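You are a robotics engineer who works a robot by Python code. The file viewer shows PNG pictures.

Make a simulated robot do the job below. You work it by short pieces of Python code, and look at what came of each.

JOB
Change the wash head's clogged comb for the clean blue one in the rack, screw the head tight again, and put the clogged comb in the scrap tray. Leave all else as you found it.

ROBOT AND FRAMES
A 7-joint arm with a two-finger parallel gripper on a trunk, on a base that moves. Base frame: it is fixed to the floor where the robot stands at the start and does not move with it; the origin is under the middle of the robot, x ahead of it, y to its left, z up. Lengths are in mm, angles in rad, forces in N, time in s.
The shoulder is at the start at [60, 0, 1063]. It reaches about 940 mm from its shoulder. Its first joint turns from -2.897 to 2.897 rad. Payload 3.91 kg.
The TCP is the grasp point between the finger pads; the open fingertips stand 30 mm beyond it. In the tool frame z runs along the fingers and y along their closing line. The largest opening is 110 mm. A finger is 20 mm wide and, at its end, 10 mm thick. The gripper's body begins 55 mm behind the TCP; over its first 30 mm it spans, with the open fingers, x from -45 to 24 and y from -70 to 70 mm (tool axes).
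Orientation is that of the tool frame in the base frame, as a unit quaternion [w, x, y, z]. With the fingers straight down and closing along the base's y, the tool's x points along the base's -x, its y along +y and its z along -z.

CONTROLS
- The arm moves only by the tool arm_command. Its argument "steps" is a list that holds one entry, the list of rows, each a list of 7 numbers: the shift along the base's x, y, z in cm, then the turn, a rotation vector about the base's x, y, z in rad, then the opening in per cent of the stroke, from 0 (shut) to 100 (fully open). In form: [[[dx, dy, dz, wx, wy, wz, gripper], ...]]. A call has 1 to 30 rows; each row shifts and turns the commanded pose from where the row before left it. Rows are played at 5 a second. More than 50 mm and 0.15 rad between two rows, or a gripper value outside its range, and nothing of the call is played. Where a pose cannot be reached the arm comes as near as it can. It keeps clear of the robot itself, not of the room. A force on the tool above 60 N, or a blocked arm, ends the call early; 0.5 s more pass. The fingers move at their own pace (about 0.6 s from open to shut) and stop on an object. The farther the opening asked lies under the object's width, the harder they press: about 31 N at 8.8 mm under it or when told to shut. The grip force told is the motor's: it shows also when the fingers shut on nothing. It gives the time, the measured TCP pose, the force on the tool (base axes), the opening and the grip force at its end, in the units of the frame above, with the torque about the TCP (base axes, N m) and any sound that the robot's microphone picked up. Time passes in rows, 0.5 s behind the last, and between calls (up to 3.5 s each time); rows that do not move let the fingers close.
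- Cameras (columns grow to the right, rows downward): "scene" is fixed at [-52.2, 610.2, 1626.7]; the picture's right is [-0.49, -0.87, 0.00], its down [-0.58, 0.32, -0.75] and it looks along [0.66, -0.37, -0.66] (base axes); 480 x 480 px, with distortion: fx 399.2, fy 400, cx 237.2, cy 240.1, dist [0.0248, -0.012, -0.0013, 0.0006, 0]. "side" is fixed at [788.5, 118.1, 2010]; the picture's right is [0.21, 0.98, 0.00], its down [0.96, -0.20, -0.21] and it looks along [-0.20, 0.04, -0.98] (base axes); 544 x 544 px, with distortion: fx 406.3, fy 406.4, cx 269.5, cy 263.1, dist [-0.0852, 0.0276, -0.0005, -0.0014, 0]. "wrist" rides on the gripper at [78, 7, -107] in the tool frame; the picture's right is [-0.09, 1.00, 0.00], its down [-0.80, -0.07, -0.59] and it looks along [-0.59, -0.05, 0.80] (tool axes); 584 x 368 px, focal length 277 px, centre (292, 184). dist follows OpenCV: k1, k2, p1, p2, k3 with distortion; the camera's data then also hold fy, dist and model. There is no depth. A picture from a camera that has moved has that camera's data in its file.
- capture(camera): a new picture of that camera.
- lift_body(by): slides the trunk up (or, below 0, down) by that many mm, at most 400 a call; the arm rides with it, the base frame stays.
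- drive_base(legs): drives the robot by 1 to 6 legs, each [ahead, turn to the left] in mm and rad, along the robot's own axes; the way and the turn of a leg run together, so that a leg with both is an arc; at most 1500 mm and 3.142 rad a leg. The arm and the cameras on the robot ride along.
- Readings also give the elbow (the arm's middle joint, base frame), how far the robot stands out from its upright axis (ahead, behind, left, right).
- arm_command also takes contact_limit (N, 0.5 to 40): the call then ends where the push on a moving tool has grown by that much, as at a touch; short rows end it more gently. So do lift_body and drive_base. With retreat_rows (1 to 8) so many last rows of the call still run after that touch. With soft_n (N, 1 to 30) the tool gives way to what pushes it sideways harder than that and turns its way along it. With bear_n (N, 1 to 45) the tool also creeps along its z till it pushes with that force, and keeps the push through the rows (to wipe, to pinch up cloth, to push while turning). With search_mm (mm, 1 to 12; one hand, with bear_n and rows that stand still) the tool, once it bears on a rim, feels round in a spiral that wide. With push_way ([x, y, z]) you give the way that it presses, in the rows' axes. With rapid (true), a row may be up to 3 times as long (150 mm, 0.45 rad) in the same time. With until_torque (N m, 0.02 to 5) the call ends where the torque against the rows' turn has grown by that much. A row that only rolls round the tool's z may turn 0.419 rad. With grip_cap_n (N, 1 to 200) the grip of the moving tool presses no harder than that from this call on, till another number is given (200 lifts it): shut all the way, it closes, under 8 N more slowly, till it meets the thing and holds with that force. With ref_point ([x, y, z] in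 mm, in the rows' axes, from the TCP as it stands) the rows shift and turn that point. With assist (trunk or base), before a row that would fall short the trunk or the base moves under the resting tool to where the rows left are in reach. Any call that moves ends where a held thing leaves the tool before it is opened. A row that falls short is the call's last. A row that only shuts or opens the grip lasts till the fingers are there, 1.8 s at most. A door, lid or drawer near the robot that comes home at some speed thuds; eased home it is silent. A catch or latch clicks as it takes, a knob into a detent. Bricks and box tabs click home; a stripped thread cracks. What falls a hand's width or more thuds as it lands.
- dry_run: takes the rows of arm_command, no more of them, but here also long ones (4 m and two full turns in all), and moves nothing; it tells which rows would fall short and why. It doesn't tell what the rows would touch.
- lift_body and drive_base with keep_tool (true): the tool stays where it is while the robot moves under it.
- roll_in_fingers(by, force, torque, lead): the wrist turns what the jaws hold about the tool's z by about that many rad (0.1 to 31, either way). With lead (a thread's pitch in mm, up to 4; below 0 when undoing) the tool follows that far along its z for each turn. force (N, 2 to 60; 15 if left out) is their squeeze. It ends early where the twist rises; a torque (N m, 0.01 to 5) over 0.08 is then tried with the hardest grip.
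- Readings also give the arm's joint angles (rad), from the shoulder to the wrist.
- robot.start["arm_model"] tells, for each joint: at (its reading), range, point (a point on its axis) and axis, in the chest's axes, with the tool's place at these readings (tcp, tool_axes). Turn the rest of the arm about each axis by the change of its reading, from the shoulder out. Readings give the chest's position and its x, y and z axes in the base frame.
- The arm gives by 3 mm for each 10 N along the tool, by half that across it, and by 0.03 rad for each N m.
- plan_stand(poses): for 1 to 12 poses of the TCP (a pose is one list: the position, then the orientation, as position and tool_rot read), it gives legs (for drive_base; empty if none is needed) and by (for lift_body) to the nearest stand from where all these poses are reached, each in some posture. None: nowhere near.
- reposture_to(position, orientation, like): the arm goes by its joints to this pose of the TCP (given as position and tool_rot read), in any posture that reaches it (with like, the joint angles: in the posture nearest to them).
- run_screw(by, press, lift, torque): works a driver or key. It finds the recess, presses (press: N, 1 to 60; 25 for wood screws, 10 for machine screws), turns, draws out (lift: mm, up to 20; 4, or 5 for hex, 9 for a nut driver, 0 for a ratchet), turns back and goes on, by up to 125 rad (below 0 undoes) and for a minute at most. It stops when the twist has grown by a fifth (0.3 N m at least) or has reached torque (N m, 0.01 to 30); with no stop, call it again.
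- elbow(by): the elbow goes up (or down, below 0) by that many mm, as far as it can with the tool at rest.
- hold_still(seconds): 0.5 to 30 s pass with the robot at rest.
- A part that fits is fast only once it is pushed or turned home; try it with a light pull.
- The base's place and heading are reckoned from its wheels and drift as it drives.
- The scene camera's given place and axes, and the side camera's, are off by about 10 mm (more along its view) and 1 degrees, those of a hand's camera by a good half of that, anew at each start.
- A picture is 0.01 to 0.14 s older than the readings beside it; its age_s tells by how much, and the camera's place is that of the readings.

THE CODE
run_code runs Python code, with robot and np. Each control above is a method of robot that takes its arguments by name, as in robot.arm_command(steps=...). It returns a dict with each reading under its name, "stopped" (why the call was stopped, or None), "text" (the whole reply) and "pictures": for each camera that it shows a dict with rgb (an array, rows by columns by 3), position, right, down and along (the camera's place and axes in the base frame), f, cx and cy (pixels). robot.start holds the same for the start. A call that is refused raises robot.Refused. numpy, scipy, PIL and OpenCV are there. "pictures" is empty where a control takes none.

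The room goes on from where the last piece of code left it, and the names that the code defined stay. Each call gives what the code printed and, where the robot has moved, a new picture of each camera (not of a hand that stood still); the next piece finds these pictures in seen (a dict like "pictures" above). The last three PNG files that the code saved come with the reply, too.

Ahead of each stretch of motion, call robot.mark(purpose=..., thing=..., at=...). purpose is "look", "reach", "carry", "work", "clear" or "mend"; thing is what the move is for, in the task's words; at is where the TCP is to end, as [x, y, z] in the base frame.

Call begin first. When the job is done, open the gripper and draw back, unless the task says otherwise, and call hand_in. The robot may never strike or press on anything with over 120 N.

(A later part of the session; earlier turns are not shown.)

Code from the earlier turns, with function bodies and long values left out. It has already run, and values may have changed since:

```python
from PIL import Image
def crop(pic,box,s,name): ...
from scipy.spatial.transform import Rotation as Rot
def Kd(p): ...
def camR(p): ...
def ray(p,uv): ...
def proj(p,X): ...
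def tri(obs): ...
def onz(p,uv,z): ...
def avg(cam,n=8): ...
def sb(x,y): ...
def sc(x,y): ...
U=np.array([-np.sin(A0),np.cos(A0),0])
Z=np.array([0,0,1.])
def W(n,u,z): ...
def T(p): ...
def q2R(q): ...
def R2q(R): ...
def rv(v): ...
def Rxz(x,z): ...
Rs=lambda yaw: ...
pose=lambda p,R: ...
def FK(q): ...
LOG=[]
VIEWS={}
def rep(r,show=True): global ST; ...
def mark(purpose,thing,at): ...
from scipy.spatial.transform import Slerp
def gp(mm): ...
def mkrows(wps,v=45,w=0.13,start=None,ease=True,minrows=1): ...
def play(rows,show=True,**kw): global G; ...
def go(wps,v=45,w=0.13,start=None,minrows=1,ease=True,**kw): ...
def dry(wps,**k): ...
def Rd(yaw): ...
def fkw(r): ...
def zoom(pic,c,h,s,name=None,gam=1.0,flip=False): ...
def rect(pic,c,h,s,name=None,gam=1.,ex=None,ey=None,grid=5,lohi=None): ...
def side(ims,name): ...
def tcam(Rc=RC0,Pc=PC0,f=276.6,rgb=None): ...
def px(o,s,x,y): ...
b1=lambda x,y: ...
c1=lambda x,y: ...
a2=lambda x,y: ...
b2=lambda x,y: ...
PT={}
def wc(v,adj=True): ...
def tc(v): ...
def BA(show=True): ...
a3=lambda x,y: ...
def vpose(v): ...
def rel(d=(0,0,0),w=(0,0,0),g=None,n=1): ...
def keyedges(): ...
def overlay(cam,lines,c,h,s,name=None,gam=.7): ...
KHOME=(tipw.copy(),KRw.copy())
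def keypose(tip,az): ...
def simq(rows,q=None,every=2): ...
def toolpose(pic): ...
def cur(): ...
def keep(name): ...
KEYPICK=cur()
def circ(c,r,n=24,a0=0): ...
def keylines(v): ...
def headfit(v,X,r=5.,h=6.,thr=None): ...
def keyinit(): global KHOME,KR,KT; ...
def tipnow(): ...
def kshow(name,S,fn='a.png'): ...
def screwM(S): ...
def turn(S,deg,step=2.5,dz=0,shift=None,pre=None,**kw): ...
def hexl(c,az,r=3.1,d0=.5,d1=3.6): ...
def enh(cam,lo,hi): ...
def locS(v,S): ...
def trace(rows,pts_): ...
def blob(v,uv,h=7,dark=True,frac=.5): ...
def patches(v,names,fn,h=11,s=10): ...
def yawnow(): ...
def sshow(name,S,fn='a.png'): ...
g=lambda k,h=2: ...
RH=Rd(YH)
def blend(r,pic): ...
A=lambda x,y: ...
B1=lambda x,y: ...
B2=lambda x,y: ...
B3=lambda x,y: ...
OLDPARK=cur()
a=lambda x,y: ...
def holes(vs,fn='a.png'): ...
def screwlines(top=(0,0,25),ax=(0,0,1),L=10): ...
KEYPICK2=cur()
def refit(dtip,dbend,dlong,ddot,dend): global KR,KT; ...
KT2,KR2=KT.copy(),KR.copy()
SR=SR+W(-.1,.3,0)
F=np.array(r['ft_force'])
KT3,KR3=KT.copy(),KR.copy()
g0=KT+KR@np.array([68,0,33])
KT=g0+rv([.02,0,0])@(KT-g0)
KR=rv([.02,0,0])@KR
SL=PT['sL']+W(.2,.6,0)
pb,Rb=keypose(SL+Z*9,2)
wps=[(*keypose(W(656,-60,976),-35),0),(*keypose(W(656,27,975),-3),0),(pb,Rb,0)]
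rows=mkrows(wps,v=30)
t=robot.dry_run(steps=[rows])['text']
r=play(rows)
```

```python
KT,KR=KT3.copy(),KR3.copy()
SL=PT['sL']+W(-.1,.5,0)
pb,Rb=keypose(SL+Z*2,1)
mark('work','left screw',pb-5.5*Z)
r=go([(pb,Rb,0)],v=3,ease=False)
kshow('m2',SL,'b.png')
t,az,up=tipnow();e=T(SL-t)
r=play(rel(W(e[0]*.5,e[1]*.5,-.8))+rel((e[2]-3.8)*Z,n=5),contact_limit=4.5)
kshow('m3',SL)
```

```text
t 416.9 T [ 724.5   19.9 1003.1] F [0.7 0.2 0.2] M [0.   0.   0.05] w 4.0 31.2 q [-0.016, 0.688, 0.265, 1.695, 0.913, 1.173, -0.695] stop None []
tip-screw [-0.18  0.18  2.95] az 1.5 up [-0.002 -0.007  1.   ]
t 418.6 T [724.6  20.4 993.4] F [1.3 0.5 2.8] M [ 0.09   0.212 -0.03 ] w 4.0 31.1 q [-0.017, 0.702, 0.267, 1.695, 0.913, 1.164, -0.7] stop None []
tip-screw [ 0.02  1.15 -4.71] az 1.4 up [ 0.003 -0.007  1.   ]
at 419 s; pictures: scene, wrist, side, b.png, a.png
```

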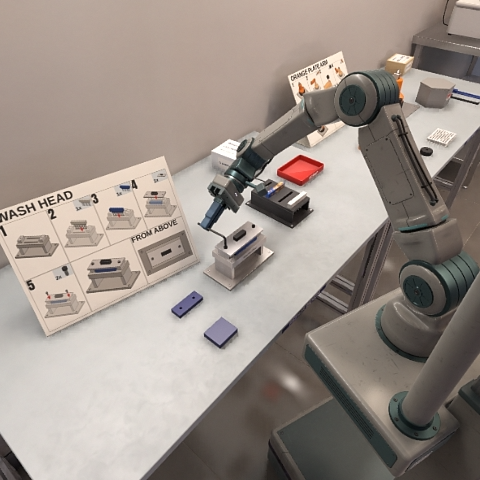

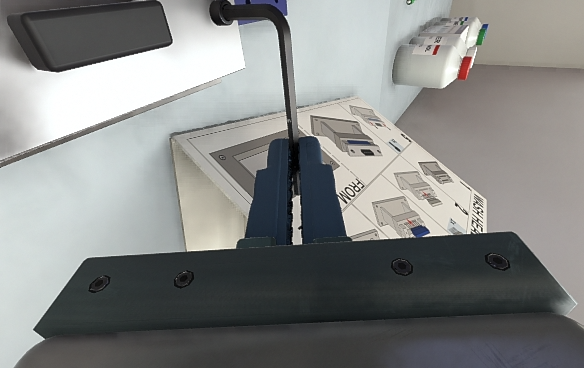

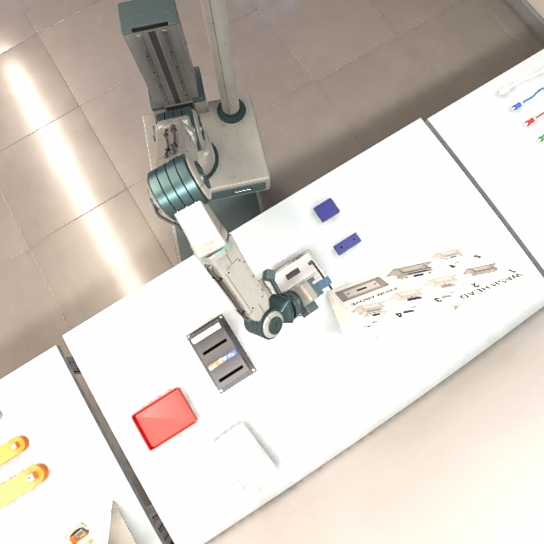

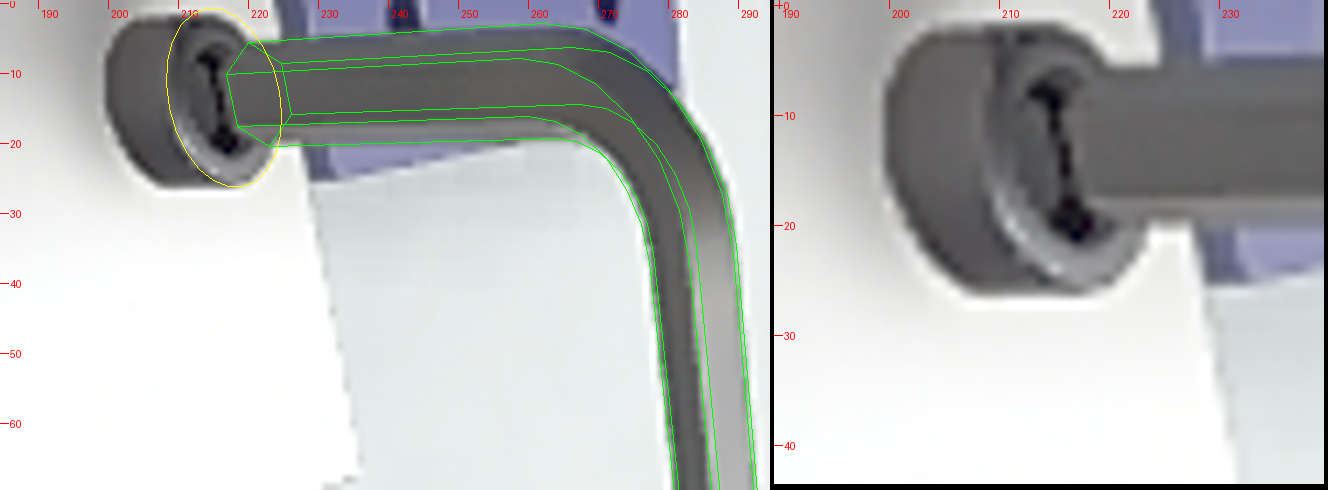

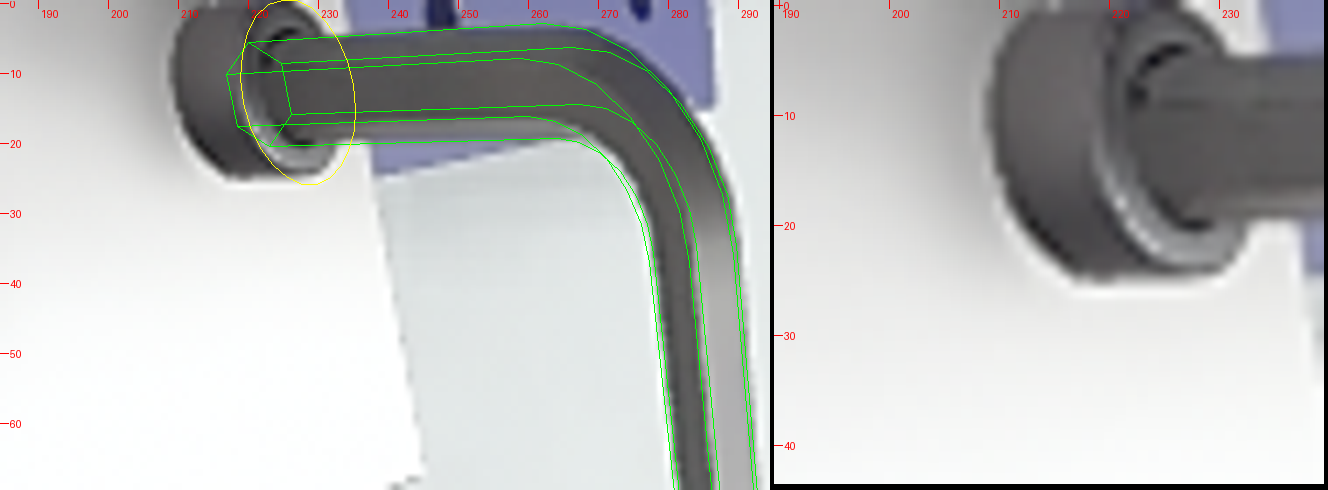

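```python
r=turn(SL,-31,step=3.9,shift=W(-1.3,-2.8,.5))
keep('m4');ims=[overlay(tc('m4'),[KT+e@KR.T for e in keyedges()],(252,105),(55,105),4),zoom(wc('m4'),(292,160),(14,45),9,gam=.5)]
if .6<screwM(SL)[2]<1.1 and not r['stopped'] and r['gripper_width']>3.6:
    r=turn(SL,-25,step=3.6,shift=W(-2.0,0,.2))
    keep('m5');ims+=[overlay(tc('m5'),[KT+e@KR.T for e in keyedges()],(252,105),(55,105),4),zoom(wc('m5'),(292,160),(14,45),9,gam=.5)]
side(ims,'a.png')
```

```text
t 420.8 T [705.5  -8.9 995.8] F [ 5.8 10.  -0.3] M [ 0.056 -0.394  0.   ] w 4.2 30.9 q [0.106, 0.51, 0.309, 2.084, 1.408, 0.803, -0.878] stop None []
  M about screw [-0.363 -0.126  0.775] tip-screw [ 1.8   2.35 -4.57] az -29.5
t 422.7 T [681.1 -26.1 994.2] F [12.9  9.1  0.9] M [-0.123 -0.445  0.1  ] w 4.2 31.0 q [0.075, 0.361, 0.307, 2.363, 2.115, 0.651, -1.223] stop None []
  M about screw [-0.561  0.07   1.172] tip-screw [ 3.19  1.21 -4.19] az -54.5
at 423 s; pictures: scene, wrist, side, a.png
```

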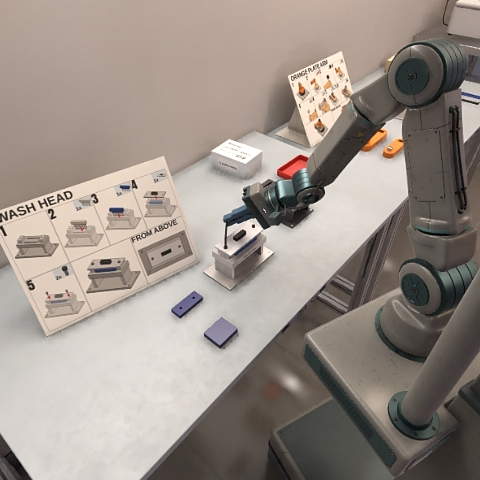

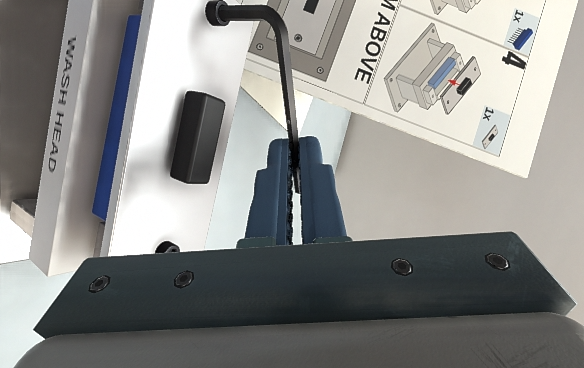

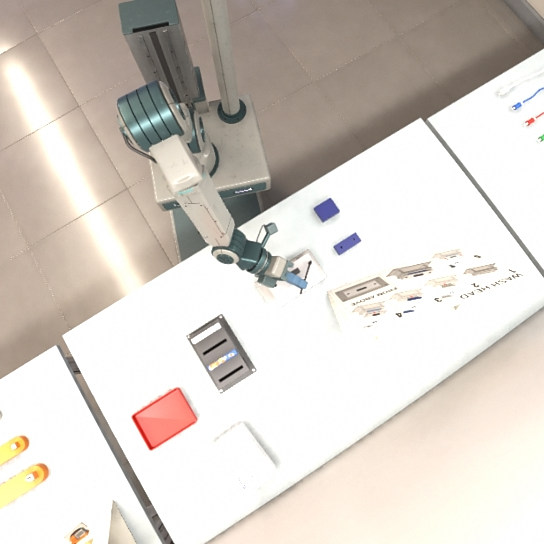

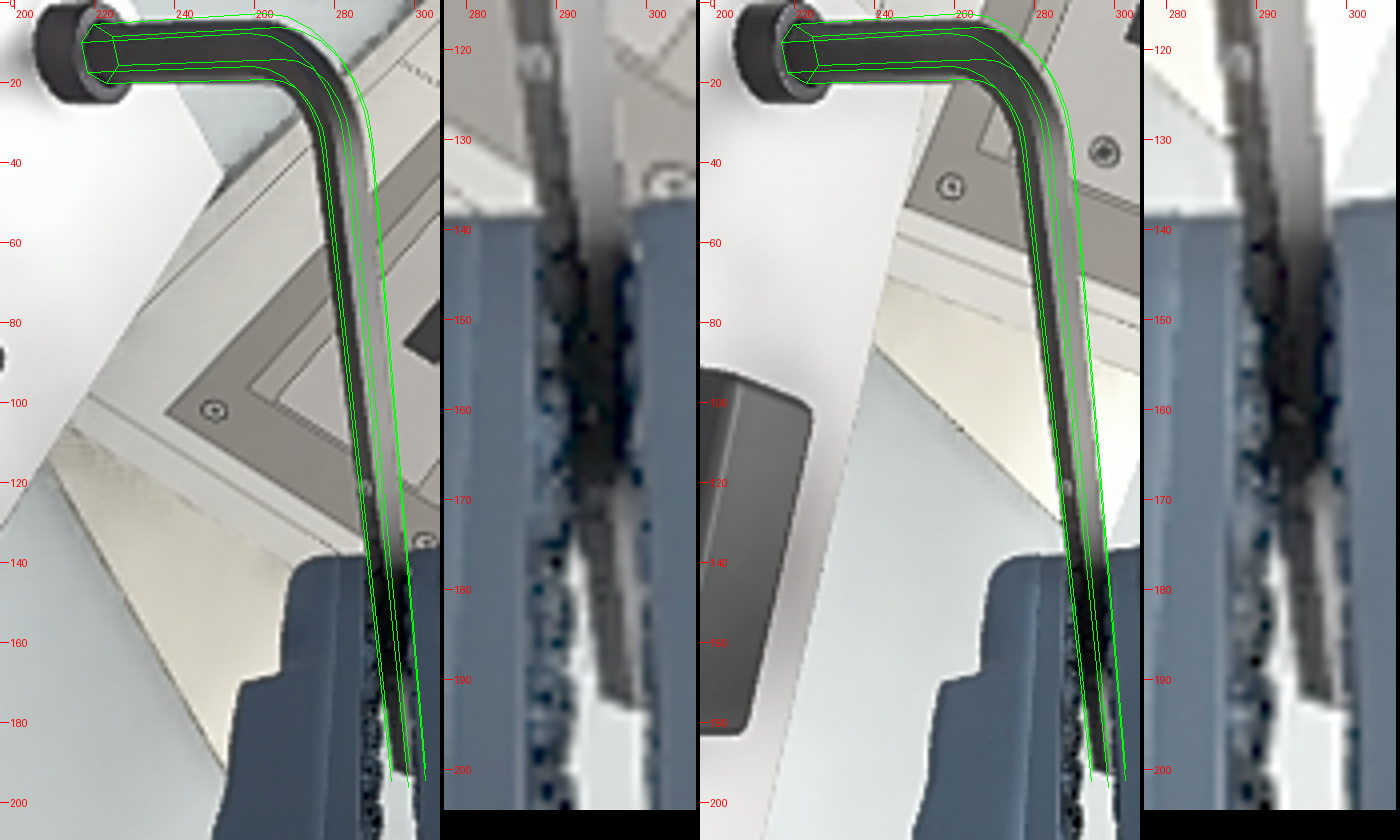

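```python
r=turn(SL,-8,step=2.7,shift=W(-.7,0,0))
r=turn(SL,6,step=2,shift=W(3.3,2.2,0))
F=np.array(r['ft_force'])
if np.linalg.norm(F)<7:
    d=F*.25;d[2]=0
    r=play(rel(d+1.5*Z)+rel(3*Z)+rel(12*Z,n=2),contact_limit=9)
    keep('m6');side([overlay(tc('m6'),[KT+e@KR.T for e in keyedges()],(252,105),(55,105),4),zoom(wc('m6'),(292,160),(14,45),9,gam=.5),zoom(wc('j3'),(292,160),(14,45),9,gam=.5)],'a.png')
    a_=[overlay(tc(v),[],(252,22),(42,22),14,gam=.55) for v in ('j3','m6')]
    o=Image.new('RGB',(a_[0].width,a_[0].height*2));o.paste(a_[0],(0,0));o.paste(a_[1],(0,a_[0].height));o.save('b.png')
print(sorted({l.split(':')[0] for r_ in LOG for l in r_['text'].split('\n')}))
```

```text
t 423.9 T [671.7 -29.4 995.1] F [12.7 10.6  1.7] M [-0.105 -0.398  0.14 ] w 4.2 30.8 q [0.01, 0.321, 0.276, 2.433, 2.372, 0.644, -1.337] stop None []
  M about screw [-0.677  0.118  1.181] tip-screw [ 3.32  0.55 -3.77] az -62.2
t 425.0 T [676.9 -30.2 993.9] F [0.5 1.5 1.3] M [ 0.17   0.054 -0.02 ] w 4.1 30.9 q [0.065, 0.347, 0.3, 2.381, 2.154, 0.639, -1.216] stop None []
  M about screw [0.015 0.047 0.044] tip-screw [ 0.72 -0.2  -3.92] az -56.8
t 426.2 T [ 676.5  -30.6 1011.4] F [ 1.  -0.8 -0.3] M [-0.016 -0.015 -0.02 ] w 4.1 31.3 q [0.08, 0.305, 0.312, 2.37, 2.089, 0.616, -1.136] stop None []
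['chest axes', 'chest position', 'elbow', 'fingers rolled', 'ft_force', 'grasp_force', 'gripper_width', 'joint angles', "joints allow a turn about the tool's z of", 'mean force', 'position', 'robot x, y, heading', 'stands out', 'stopped', 'stopped in row 3', 'stopped in row 4', 'stopped in row 5', 'stopped in row 6', 'stopped in row 7', 'stopped in row 8', 'strokes', 'time_s', 'tool_rot', 'trunk travel left (down, up)', 'wrist_torque']
at 426 s; pictures: scene, wrist, side, a.png, b.png
```

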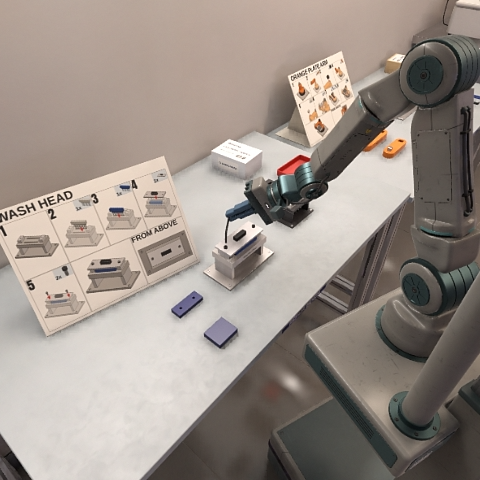

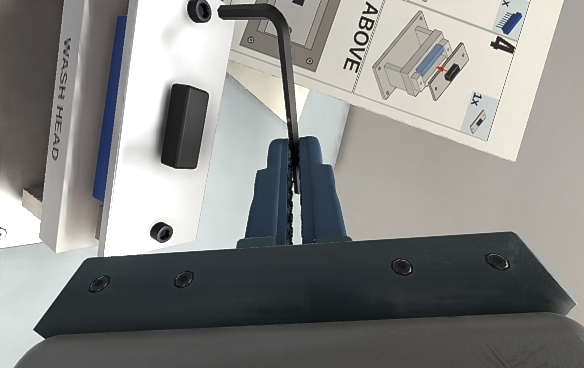

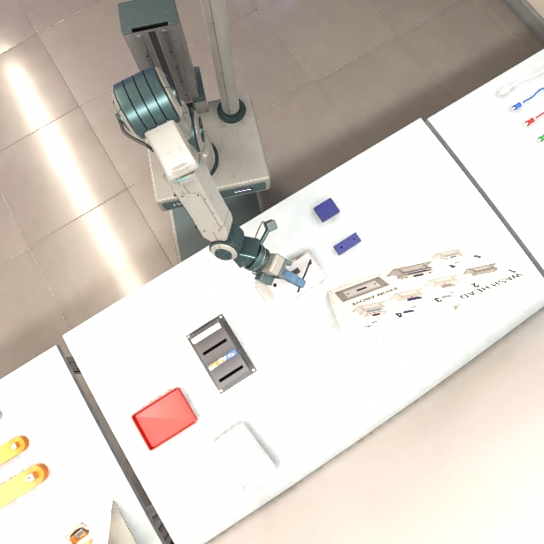

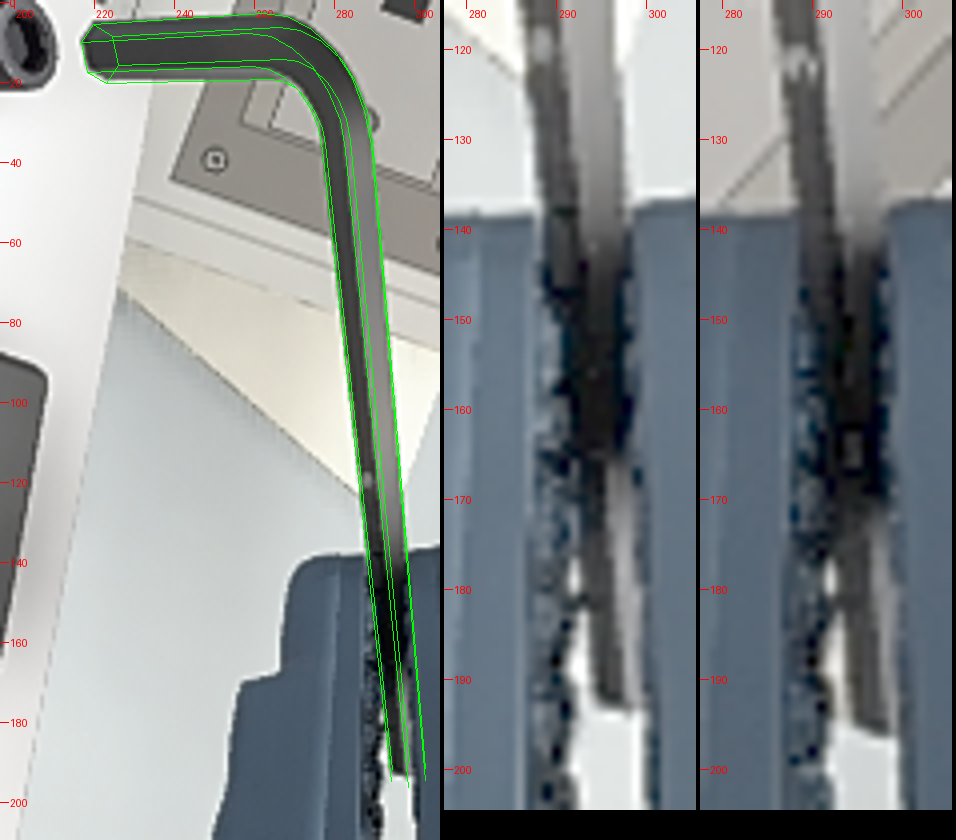

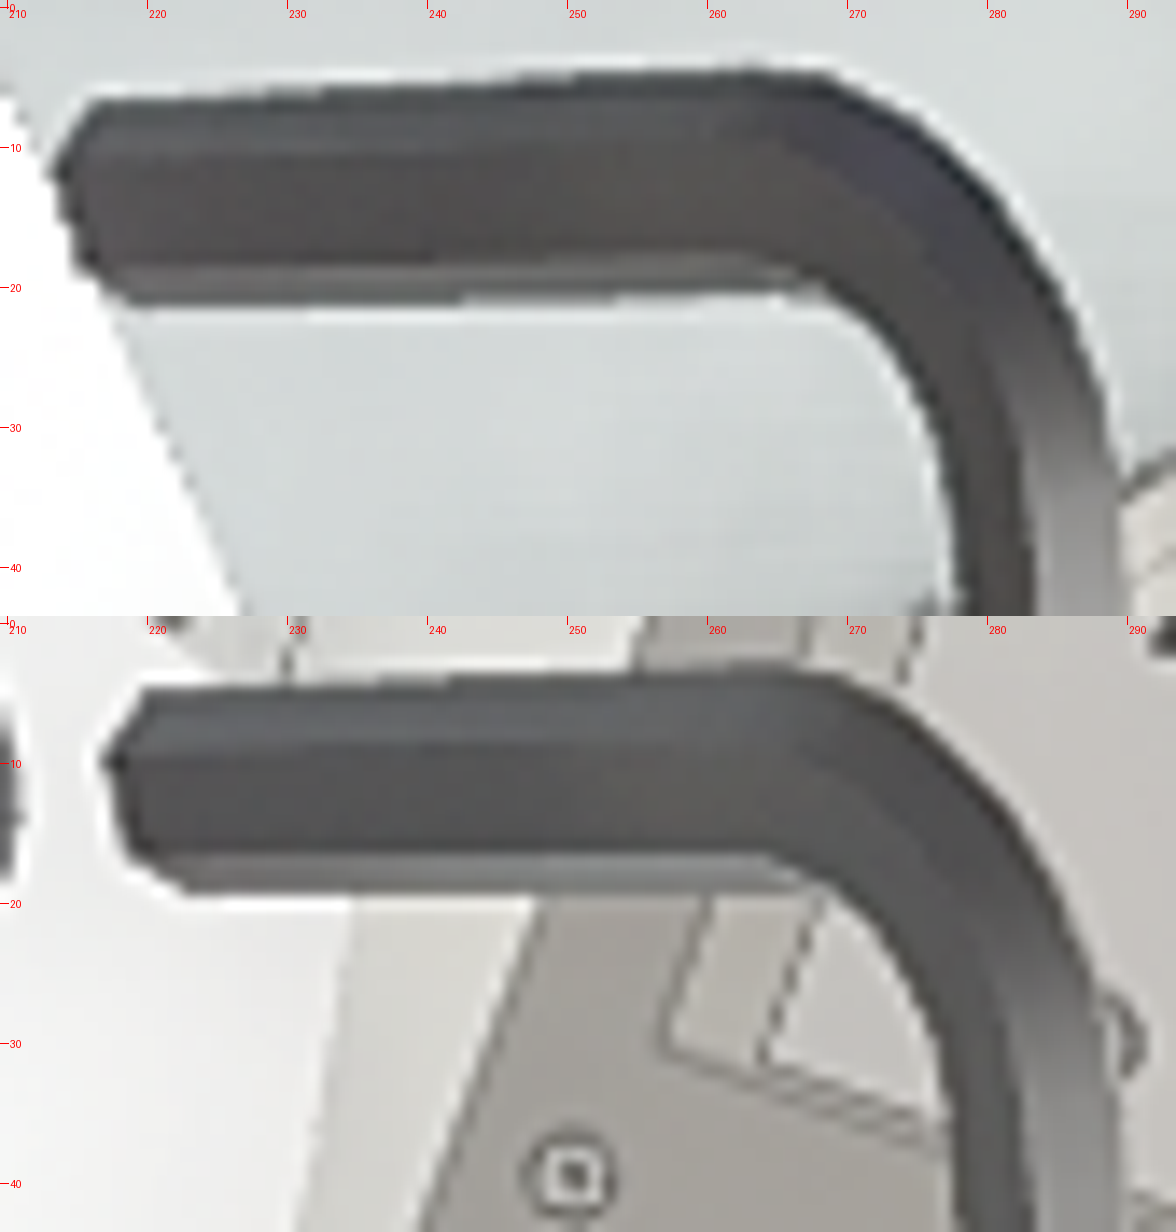

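```python
import inspect
p,R=cur(); print(T(p),R)
print(KT,KR,KT2,KR2,KT3,KR3)
print(T(KHOME[0]),KHOME[1])
print(KEYPICK,KEYPICK2)
```

```text
[ 676.447  -30.52  1011.194] [[-0.806  0.321  0.497]
 [ 0.591  0.438  0.677]
 [ 0.     0.84  -0.543]]
[ 67.978 -27.419  43.61 ] [[-1.     0.001 -0.001]
 [-0.001  0.546  0.838]
 [ 0.002  0.838 -0.546]] [ 67.756 -28.423  40.886] [[-1.     0.001  0.   ]
 [ 0.     0.5    0.866]
 [ 0.001  0.866 -0.5  ]] [ 67.978 -27.419  43.61 ] [[-1.     0.001 -0.001]
 [-0.001  0.546  0.838]
 [ 0.002  0.838 -0.546]]
[554.682 169.23  865.599] [[-0.343 -0.    -0.939]
 [ 0.939  0.    -0.343]
 [ 0.    -1.     0.   ]]
(array([396.633, 398.876, 885.434]), array([[ 0.344, -0.813,  0.469],
       [-0.939, -0.297,  0.174],
       [-0.002, -0.5  , -0.866]])) (array([397.377, 400.837, 887.265]), array([[ 0.345, -0.814,  0.468],
       [-0.939, -0.295,  0.179],
       [-0.008, -0.501, -0.865]]))
at 426 s; pictures: none, as the robot has not moved
```

```python
KT,KR=KT2.copy(),KR2.copy(); refit((3.8,-2.0),-1.1,.1,(-.3,-2.5),(.3,-2.5))
Rh=KHOME[1]@KR.T; ph=KHOME[0]-Rh@KT; print(T(ph),Rh)
p0,R0=cur()
sl=Slerp([0,1],Rot.from_matrix(np.array([R0,Rh])))
print(Rot.from_matrix(Rh@R0.T).as_rotvec())
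wps=[(p0+[0,0,25],sl(.05).as_matrix(),None),(W(560,170,1025),sl(.72).as_matrix(),None),(ph+[0,0,45],Rh,None),(ph+[0,0,8],Rh,None)]
rows=mkrows(wps)
print(len(rows))
trace(rows,[KT,KT+KR@np.array([93,0,33]),[78,7,-107]])
print(robot.dry_run(steps=[rows[:30]])['text'])
```

```text
fit [-0.064  0.003  0.     0.235  1.939]
[ 68.052 -27.289  44.426]
[507.579 237.382 887.644] [[ 0.345 -0.782  0.52 ]
 [-0.939 -0.286  0.194]
 [-0.003 -0.555 -0.832]]
[-1.585 -1.197  1.875]
23
[ 676.  -31. 1025.] [656.  36. 975.] [ 709.  -38. 1011.] [ 560.  -15. 1087.]
[ 676.  -30. 1036.] [651.  29. 980.] [ 710.  -36. 1024.] [ 557.  -19. 1094.]
[ 674.  -27. 1036.] [646.  25. 974.] [ 709.  -31. 1026.] [ 553.  -22. 1090.]
[ 670.  -19. 1036.] [640.  24. 969.] [ 706.  -21. 1027.] [ 548.  -21. 1086.]
[ 665.   -9. 1036.] [632.  25. 964.] [ 700.   -9. 1027.] [ 541.  -17. 1083.]
[ 658.    4. 1035.] [625.  29. 960.] [ 693.    7. 1028.] [ 534.  -11. 1080.]
[ 649.   19. 1035.] [617.  34. 957.] [ 685.   25. 1028.] [ 526.   -3. 1078.]
[ 640.   36. 1034.] [609.  41. 955.] [ 675.   44. 1027.] [ 518.    7. 1076.]
[ 630.   54. 1033.] [601.  49. 953.] [ 664.   64. 1027.] [ 509.   18. 1075.]
[ 619.   73. 1033.] [593.  58. 952.] [ 653.   85. 1026.] [ 501.   30. 1075.]
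[ 608.   92. 1032.] [586.  67. 952.] [ 641.  107. 1024.] [ 493.   42. 1075.]
[ 597.  110. 1030.] [580.  77. 953.] [ 628.  128. 1023.] [ 485.   55. 1075.]
[ 587.  128. 1029.] [574.  87. 955.] [ 616.  148. 1021.] [ 479.   67. 1076.]
[ 576.  145. 1028.] [570.  97. 957.] [ 604.  166. 1018.] [ 473.   79. 1078.]
[ 566.  160. 1026.] [567. 105. 960.] [ 593.  183. 1015.] [ 468.   90. 1079.]
[ 558.  174. 1024.] [564. 113. 964.] [ 582.  197. 1012.] [ 464.  100. 1081.]
[ 547.  188. 1018.] [561. 123. 964.] [ 570.  213. 1005.] [ 458.  111. 1080.]
[ 535.  203. 1007.] [557. 135. 959.] [556. 228. 992.] [ 452.  124. 1073.]
[524. 217. 991.] [553. 148. 950.] [543. 243. 974.] [ 445.  138. 1063.]
[515. 229. 972.] [550. 159. 938.] [532. 255. 953.] [ 441.  149. 1048.]
[509. 236. 949.] [552. 167. 922.] [524. 261. 928.] [ 440.  157. 1030.]
[508. 237. 918.] [555. 169. 896.] [522. 262. 896.] [ 442.  159. 1003.]
[508. 237. 896.] [555. 169. 874.] [522. 262. 874.] [442. 159. 981.]
every row is in reach
at 426 s; pictures: scene, wrist, side
```

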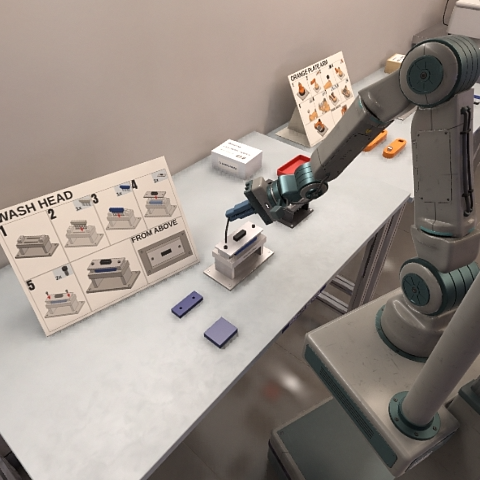

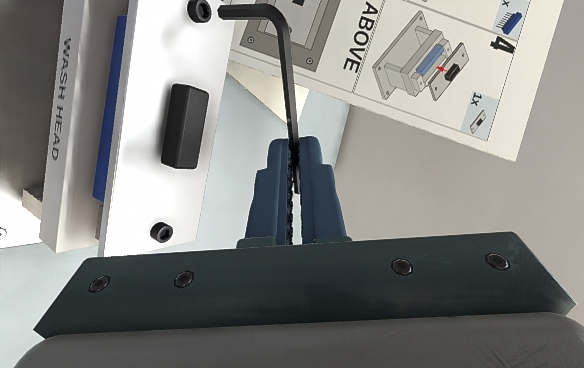

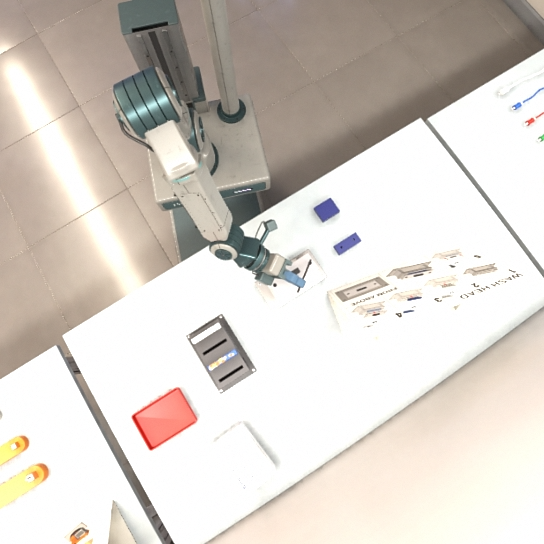

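```python
wps=[(p0+[0,0,38],sl(.05).as_matrix(),None),(W(560,170,1035),sl(.72).as_matrix(),None),(ph+[0,0,45],Rh,None),(ph+[0,0,8],Rh,None)]
rows=mkrows(wps)
t=robot.dry_run(steps=[rows[:30]])['text'];print(t)
if 'every row' in t:
    mark('carry','hex key',ph)
    r=play(rows)
    p,R=cur();print(T(p),T(p+R@KT),T(p+R@(KT+KR@np.array([93,0,33]))))
    keep('kb1')
    cam=wc('kb1')
    E=[p+(KT+e@KR.T)@R.T for e in keyedges()]
    overlay(cam,E+[(np.array([W(511,161,863.3),W(563,161,863.3),W(563,222,863.3),W(511,222,863.3),W(511,161,863.3)]),(255,0,0))],(292,120),(130,120),4,'kb1.png')
```

```text
every row is in reach
t 431.3 T [508.2 238.8 896. ] F [ 0.2 -0.7  0.3] M [ 0.02   0.025 -0.01 ] w 4.1 31.4 q [-1.222, 0.487, 0.157, 2.306, -1.59, 0.557, 0.916] stop None []
[507.64  237.504 896.403] [554.824 169.444 874.246] [522.363 262.633 874.549]
kb1.png origin [162   0] 4
at 431 s; pictures: scene, wrist, side, kb1.png
```

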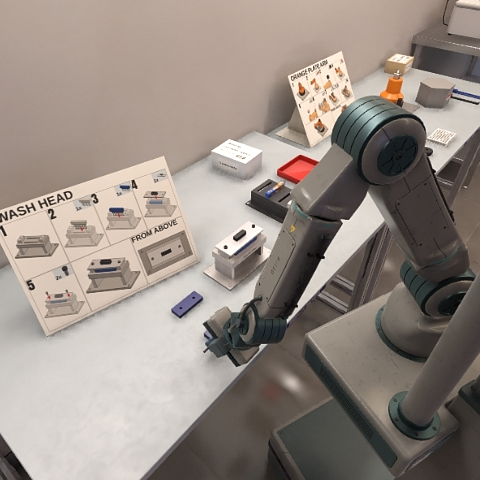

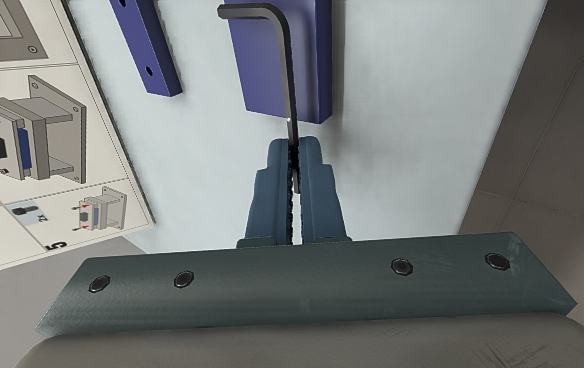

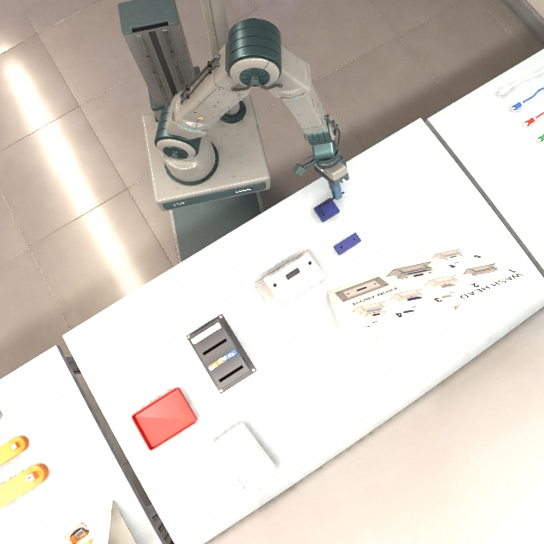

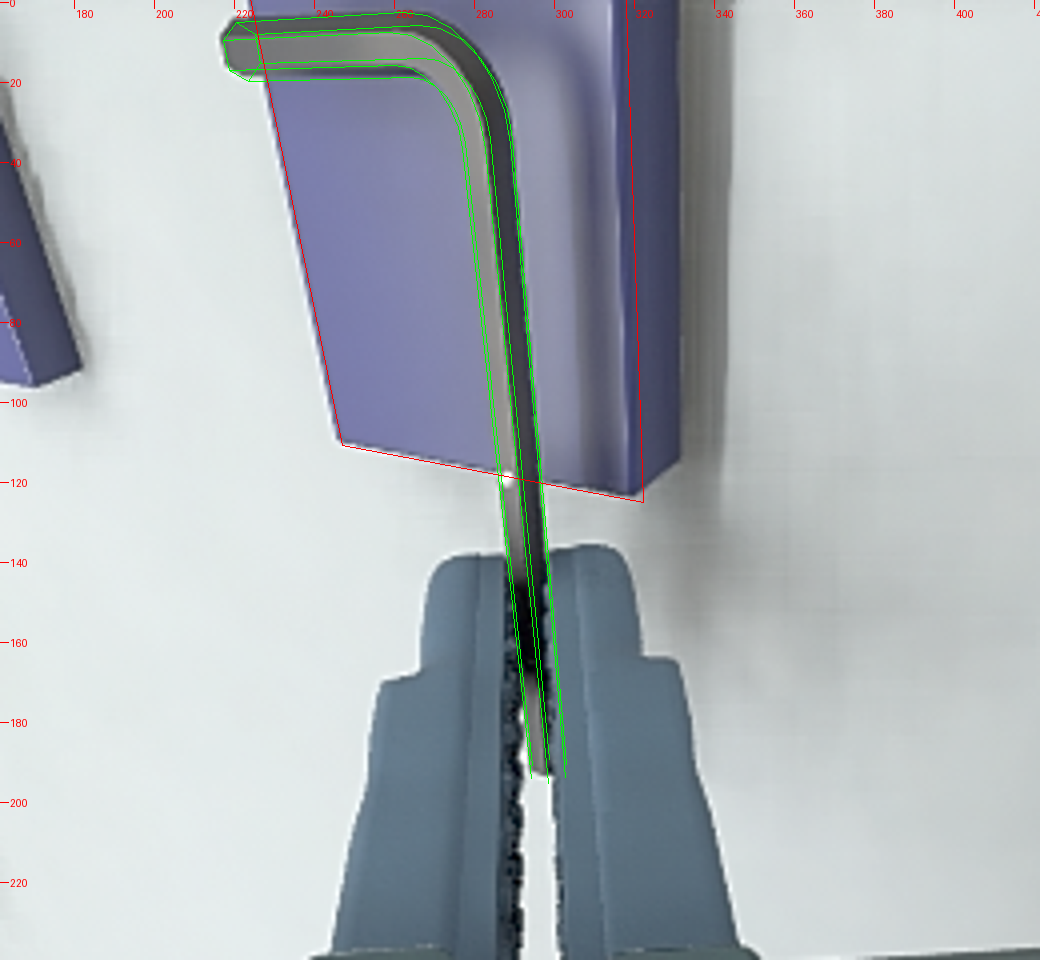

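```python
mark('carry','hex key',ph)
r=go([(ph-1.0*U+[0,0,-0.8],Rh,None)],v=3,ease=False,contact_limit=3)
p,R=cur();print(T(p),T(p+R@KT),T(p+R@(KT+KR@np.array([93,0,33]))))
keep('kb2')
cam=wc('kb2')
E=[p+(KT+e@KR.T)@R.T for e in keyedges()]
overlay(cam,E[:0]+[(np.array([W(511,161,863.3),W(563,161,863.3),W(563,222,863.3),W(511,222,863.3),W(511,161,863.3)]),(255,0,0))],(292,120),(130,120),4,'kb2.png')
```

```text
t 432.9 T [507.6 238.1 886.5] F [-1.1  0.1  0.5] M [-0.027 -0.043  0.01 ] w 4.1 31.0 q [-1.22, 0.51, 0.155, 2.3, -1.607, 0.555, 0.93] stop stopped in row 4: the force on the tool changed by as much as was asked; the commanded pose now lies on the row's line, as far along as the tool got []
time_s: 432.9
position: [392.8, 400.1, 886.5]
tool_rot: [-0.237, 0.785, -0.548, 0.164]
ft_force: [-1.1, -0.3, 0.5]
wrist_torque: [-0.01, -0.05, 0.01]
gripper_width: 4.1
grasp_force: 31.0
joint angles: [-1.22, 0.51, 0.155, 2.3, -1.607, 0.555, 0.93]
elbow: [277.5, 207.7, 1375.4]
joints allow a turn about the tool's z of: [2.094, -3.84]
trunk travel left (down, up): [-507.0, 103.0]
robot x, y, heading: [152.8, -1.9, -0.002]
stands out: [273.0, 250.0, 435.0, 258.0]
chest position: [148.2, -0.3, 1062.3]
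chest axes: [[1.0, -0.0011, 0.0], [0.0011, 1.0, -0.0002], [0.0, 0.0002, 1.0]]
stopped in row 4: the force on the tool changed by as much as was asked; the commanded pose now lies on the row's line, as far along as the tool got
[508.227 237.135 887.778] [555.248 168.944 865.676] [522.768 262.127 865.646]
kb2.png origin [162   0] 4
at 433 s; pictures: scene, wrist, side, kb2.png
```

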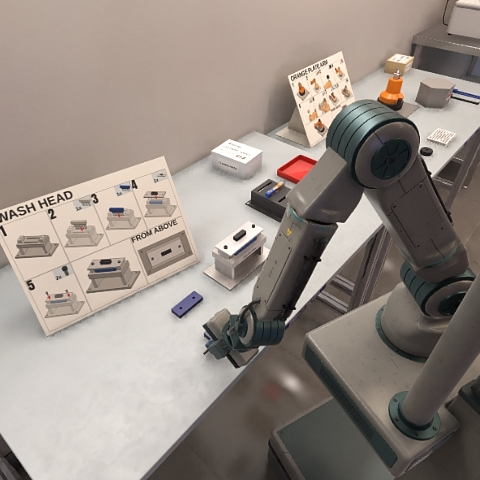

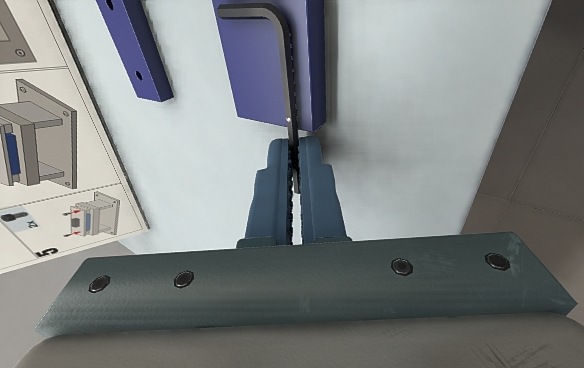

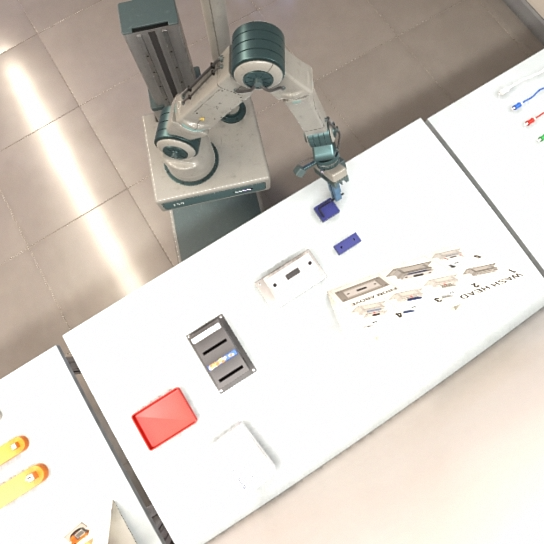

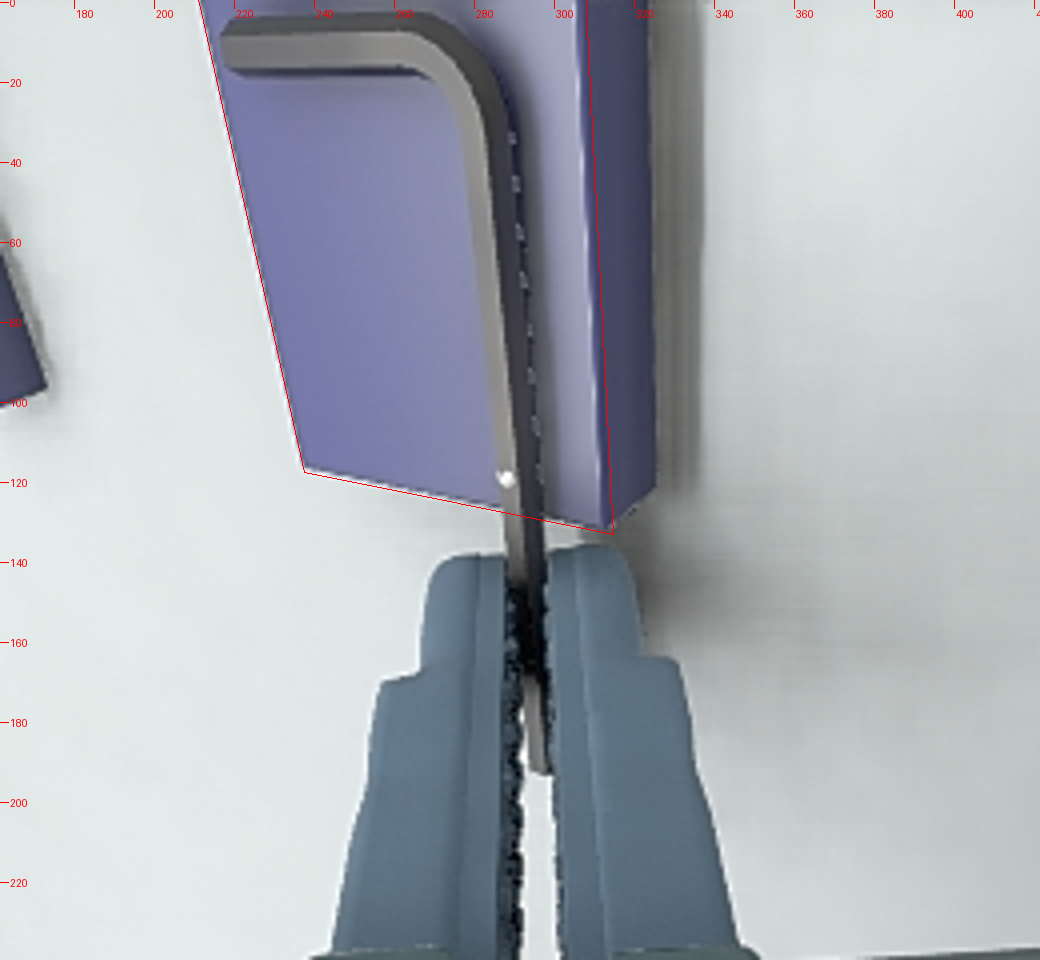

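```python
p,R=cur()
mark('clear','hex key',p-40*R[:,2])
r=play(rel(g=gp(13))+rel(-14*R[:,2],g=gp(13))+rel(-26*R[:,2],g=gp(16)))
keep('kb3')
print(OLDPARK if not isinstance(OLDPARK,tuple) else (T(OLDPARK[0]),OLDPARK[1]),RH)
print(list(VIEWS))
```

```text
t 434.2 T [484.4 237.4 920.1] F [-0.2 -0.2  0.3] M [-0.013 -0.006  0.04 ] w 16.1 0.1 q [-1.234, 0.405, 0.201, 2.332, -1.443, 0.583, 0.803] stop None []
(array([ 744.5  , -298.758,  937.995]), array([[ 0.337, -0.941,  0.003],
       [-0.941, -0.337, -0.002],
       [ 0.003, -0.002, -1.   ]])) [[ 0.341 -0.94   0.   ]
 [-0.94  -0.341  0.   ]
 [ 0.     0.    -1.   ]]
['start', 'v0', 'v1', 'v2', 'v3', 'v4', 'v5', 'k1', 'k2', 'k3', 'k4', 'k5', 'k6', 'k7', 'k8', 'k9', 'k10', 'k11', 'k12', 's1', 's2', 's3', 's4', 's5', 's6', 's7', 's8', 's9', 's10', 's11', 's12', 's13', 's14', 's15', 's16', 'c1', 'c2', 'c3', 'c4', 'c5', 'd1', 'd2', 'd3', 'd4', 'd5', 'd6', 'd7', 'e1', 'e2', 'e3', 'e4', 'e5', 'e6', 'e7', 'f1', 'f2', 'f3', 'f4', 'f5', 'g1', 'g2', 'g3', 'g4', 'g5', 'g6', 'g7', 'g8', 'h1', 'h2', 'h3', 'h4', 'h5', 'h6', 'i1', 'i2', 'i3', 'j1', 'j2', 'j3', 'j4', 'j5', 'j6', 'j7', 'j80', 'j81', 'j82', 'j9', 'l1', 'l2', 'l3', 'l4', 'l50', 'l51', 'l52', 'l6', 'l7', 'l8', 'm1', 'm2', 'm3', 'm4', 'm5', 'm6', 'kb1', 'kb2', 'kb3']
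at 434 s; pictures: scene, wrist, side
```

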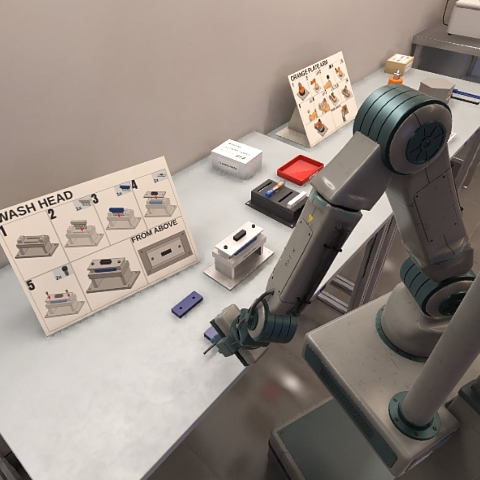

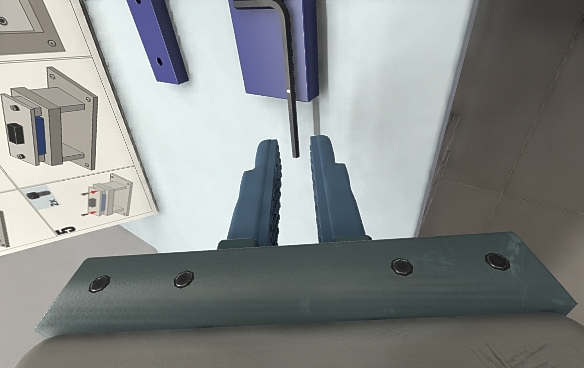

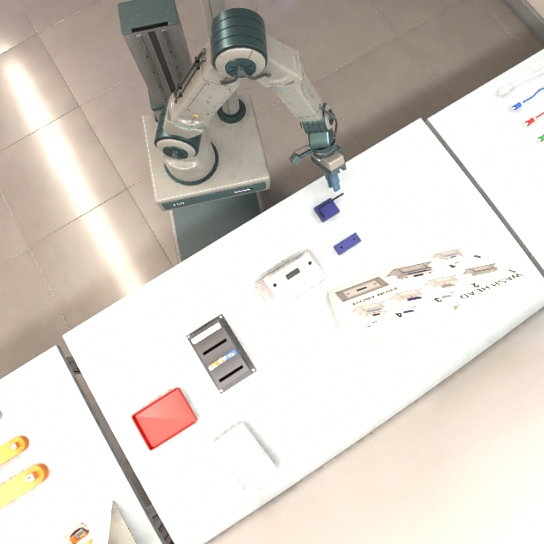

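```python
p0,R0=cur()
pg=W(744.5,-298.8,938.0)
sl=Slerp([0,1],Rot.from_matrix(np.array([R0,RH])))
wps=[(W(505,185,995),sl(.25).as_matrix(),gp(18)),(W(620,-40,1030),sl(.65).as_matrix(),gp(23)),(W(738,-285,1012),RH,gp(23)),(pg+[0,0,32],RH,gp(23))]
rows=mkrows(wps)
trace(rows,[[0,0,30]])
t=robot.dry_run(steps=[rows[:30]])['text'];print(t)
if 'every row' in t:
    mark('reach','clogged comb',pg)
    r=play(rows)
    p,R=cur();print(T(p))
    keep('o1')
    print([(k,T(toolpose(v['pic'])[0]).round()) for k,v in VIEWS.items() if k[0] in 'de'])
```

```text
[488. 229. 940.] [504. 229. 914.]
[497. 205. 978.] [511. 205. 951.]
[508. 179. 997.] [520. 179. 970.]
[ 522.  147. 1007.] [534. 147. 980.]
[ 541.  111. 1015.] [551. 111. 987.]
[ 561.   73. 1022.] [570.  73. 993.]
[ 582.   33. 1027.] [590.  33. 998.]
[ 603.   -7. 1029.] [ 610.   -7. 1000.]
[ 622.  -45. 1030.] [ 628.  -45. 1001.]
[ 642.  -86. 1030.] [ 647.  -86. 1000.]
[ 664. -129. 1029.] [ 668. -129.  999.]
[ 685. -173. 1027.] [ 688. -173.  997.]
[ 705. -215. 1024.] [ 707. -215.  994.]
[ 722. -250. 1020.] [ 723. -250.  990.]
[ 734. -278. 1014.] [ 735. -278.  984.]
[ 742. -294.  992.] [ 742. -294.  962.]
[ 744. -299.  970.] [ 744. -299.  940.]
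every row is in reach
t 438.0 T [ 743.9 -298.7  970.1] F [-0.4 -0.9 -1. ] M [ 0.044  0.005 -0.01 ] w 22.2 0.0 q [0.031, 0.707, -0.005, 1.415, 0.005, 1.021, -1.965] stop None []
[ 744.2   -298.557  970.531]
[('d1', array([637., -17., 995.])), ('d2', array([638., -18., 958.])), ('d3', array([638., -18., 958.])), ('d4', array([639., -18., 977.])), ('d5', array([ 639.,  -18., 1029.])), ('d6', array([ 743., -299.,  988.])), ('d7', array([ 744., -299.,  938.])), ('e1', array([ 704., -298.,  938.])), ('e2', array([ 703., -298.,  938.])), ('e3', array([ 639.,  -16., 1009.])), ('e4', array([639., -18., 959.])), ('e5', array([638., -18., 993.])), ('e6', array([524., -40., 890.])), ('e7', array([524., -40., 889.]))]
at 438 s; pictures: scene, wrist, side
```

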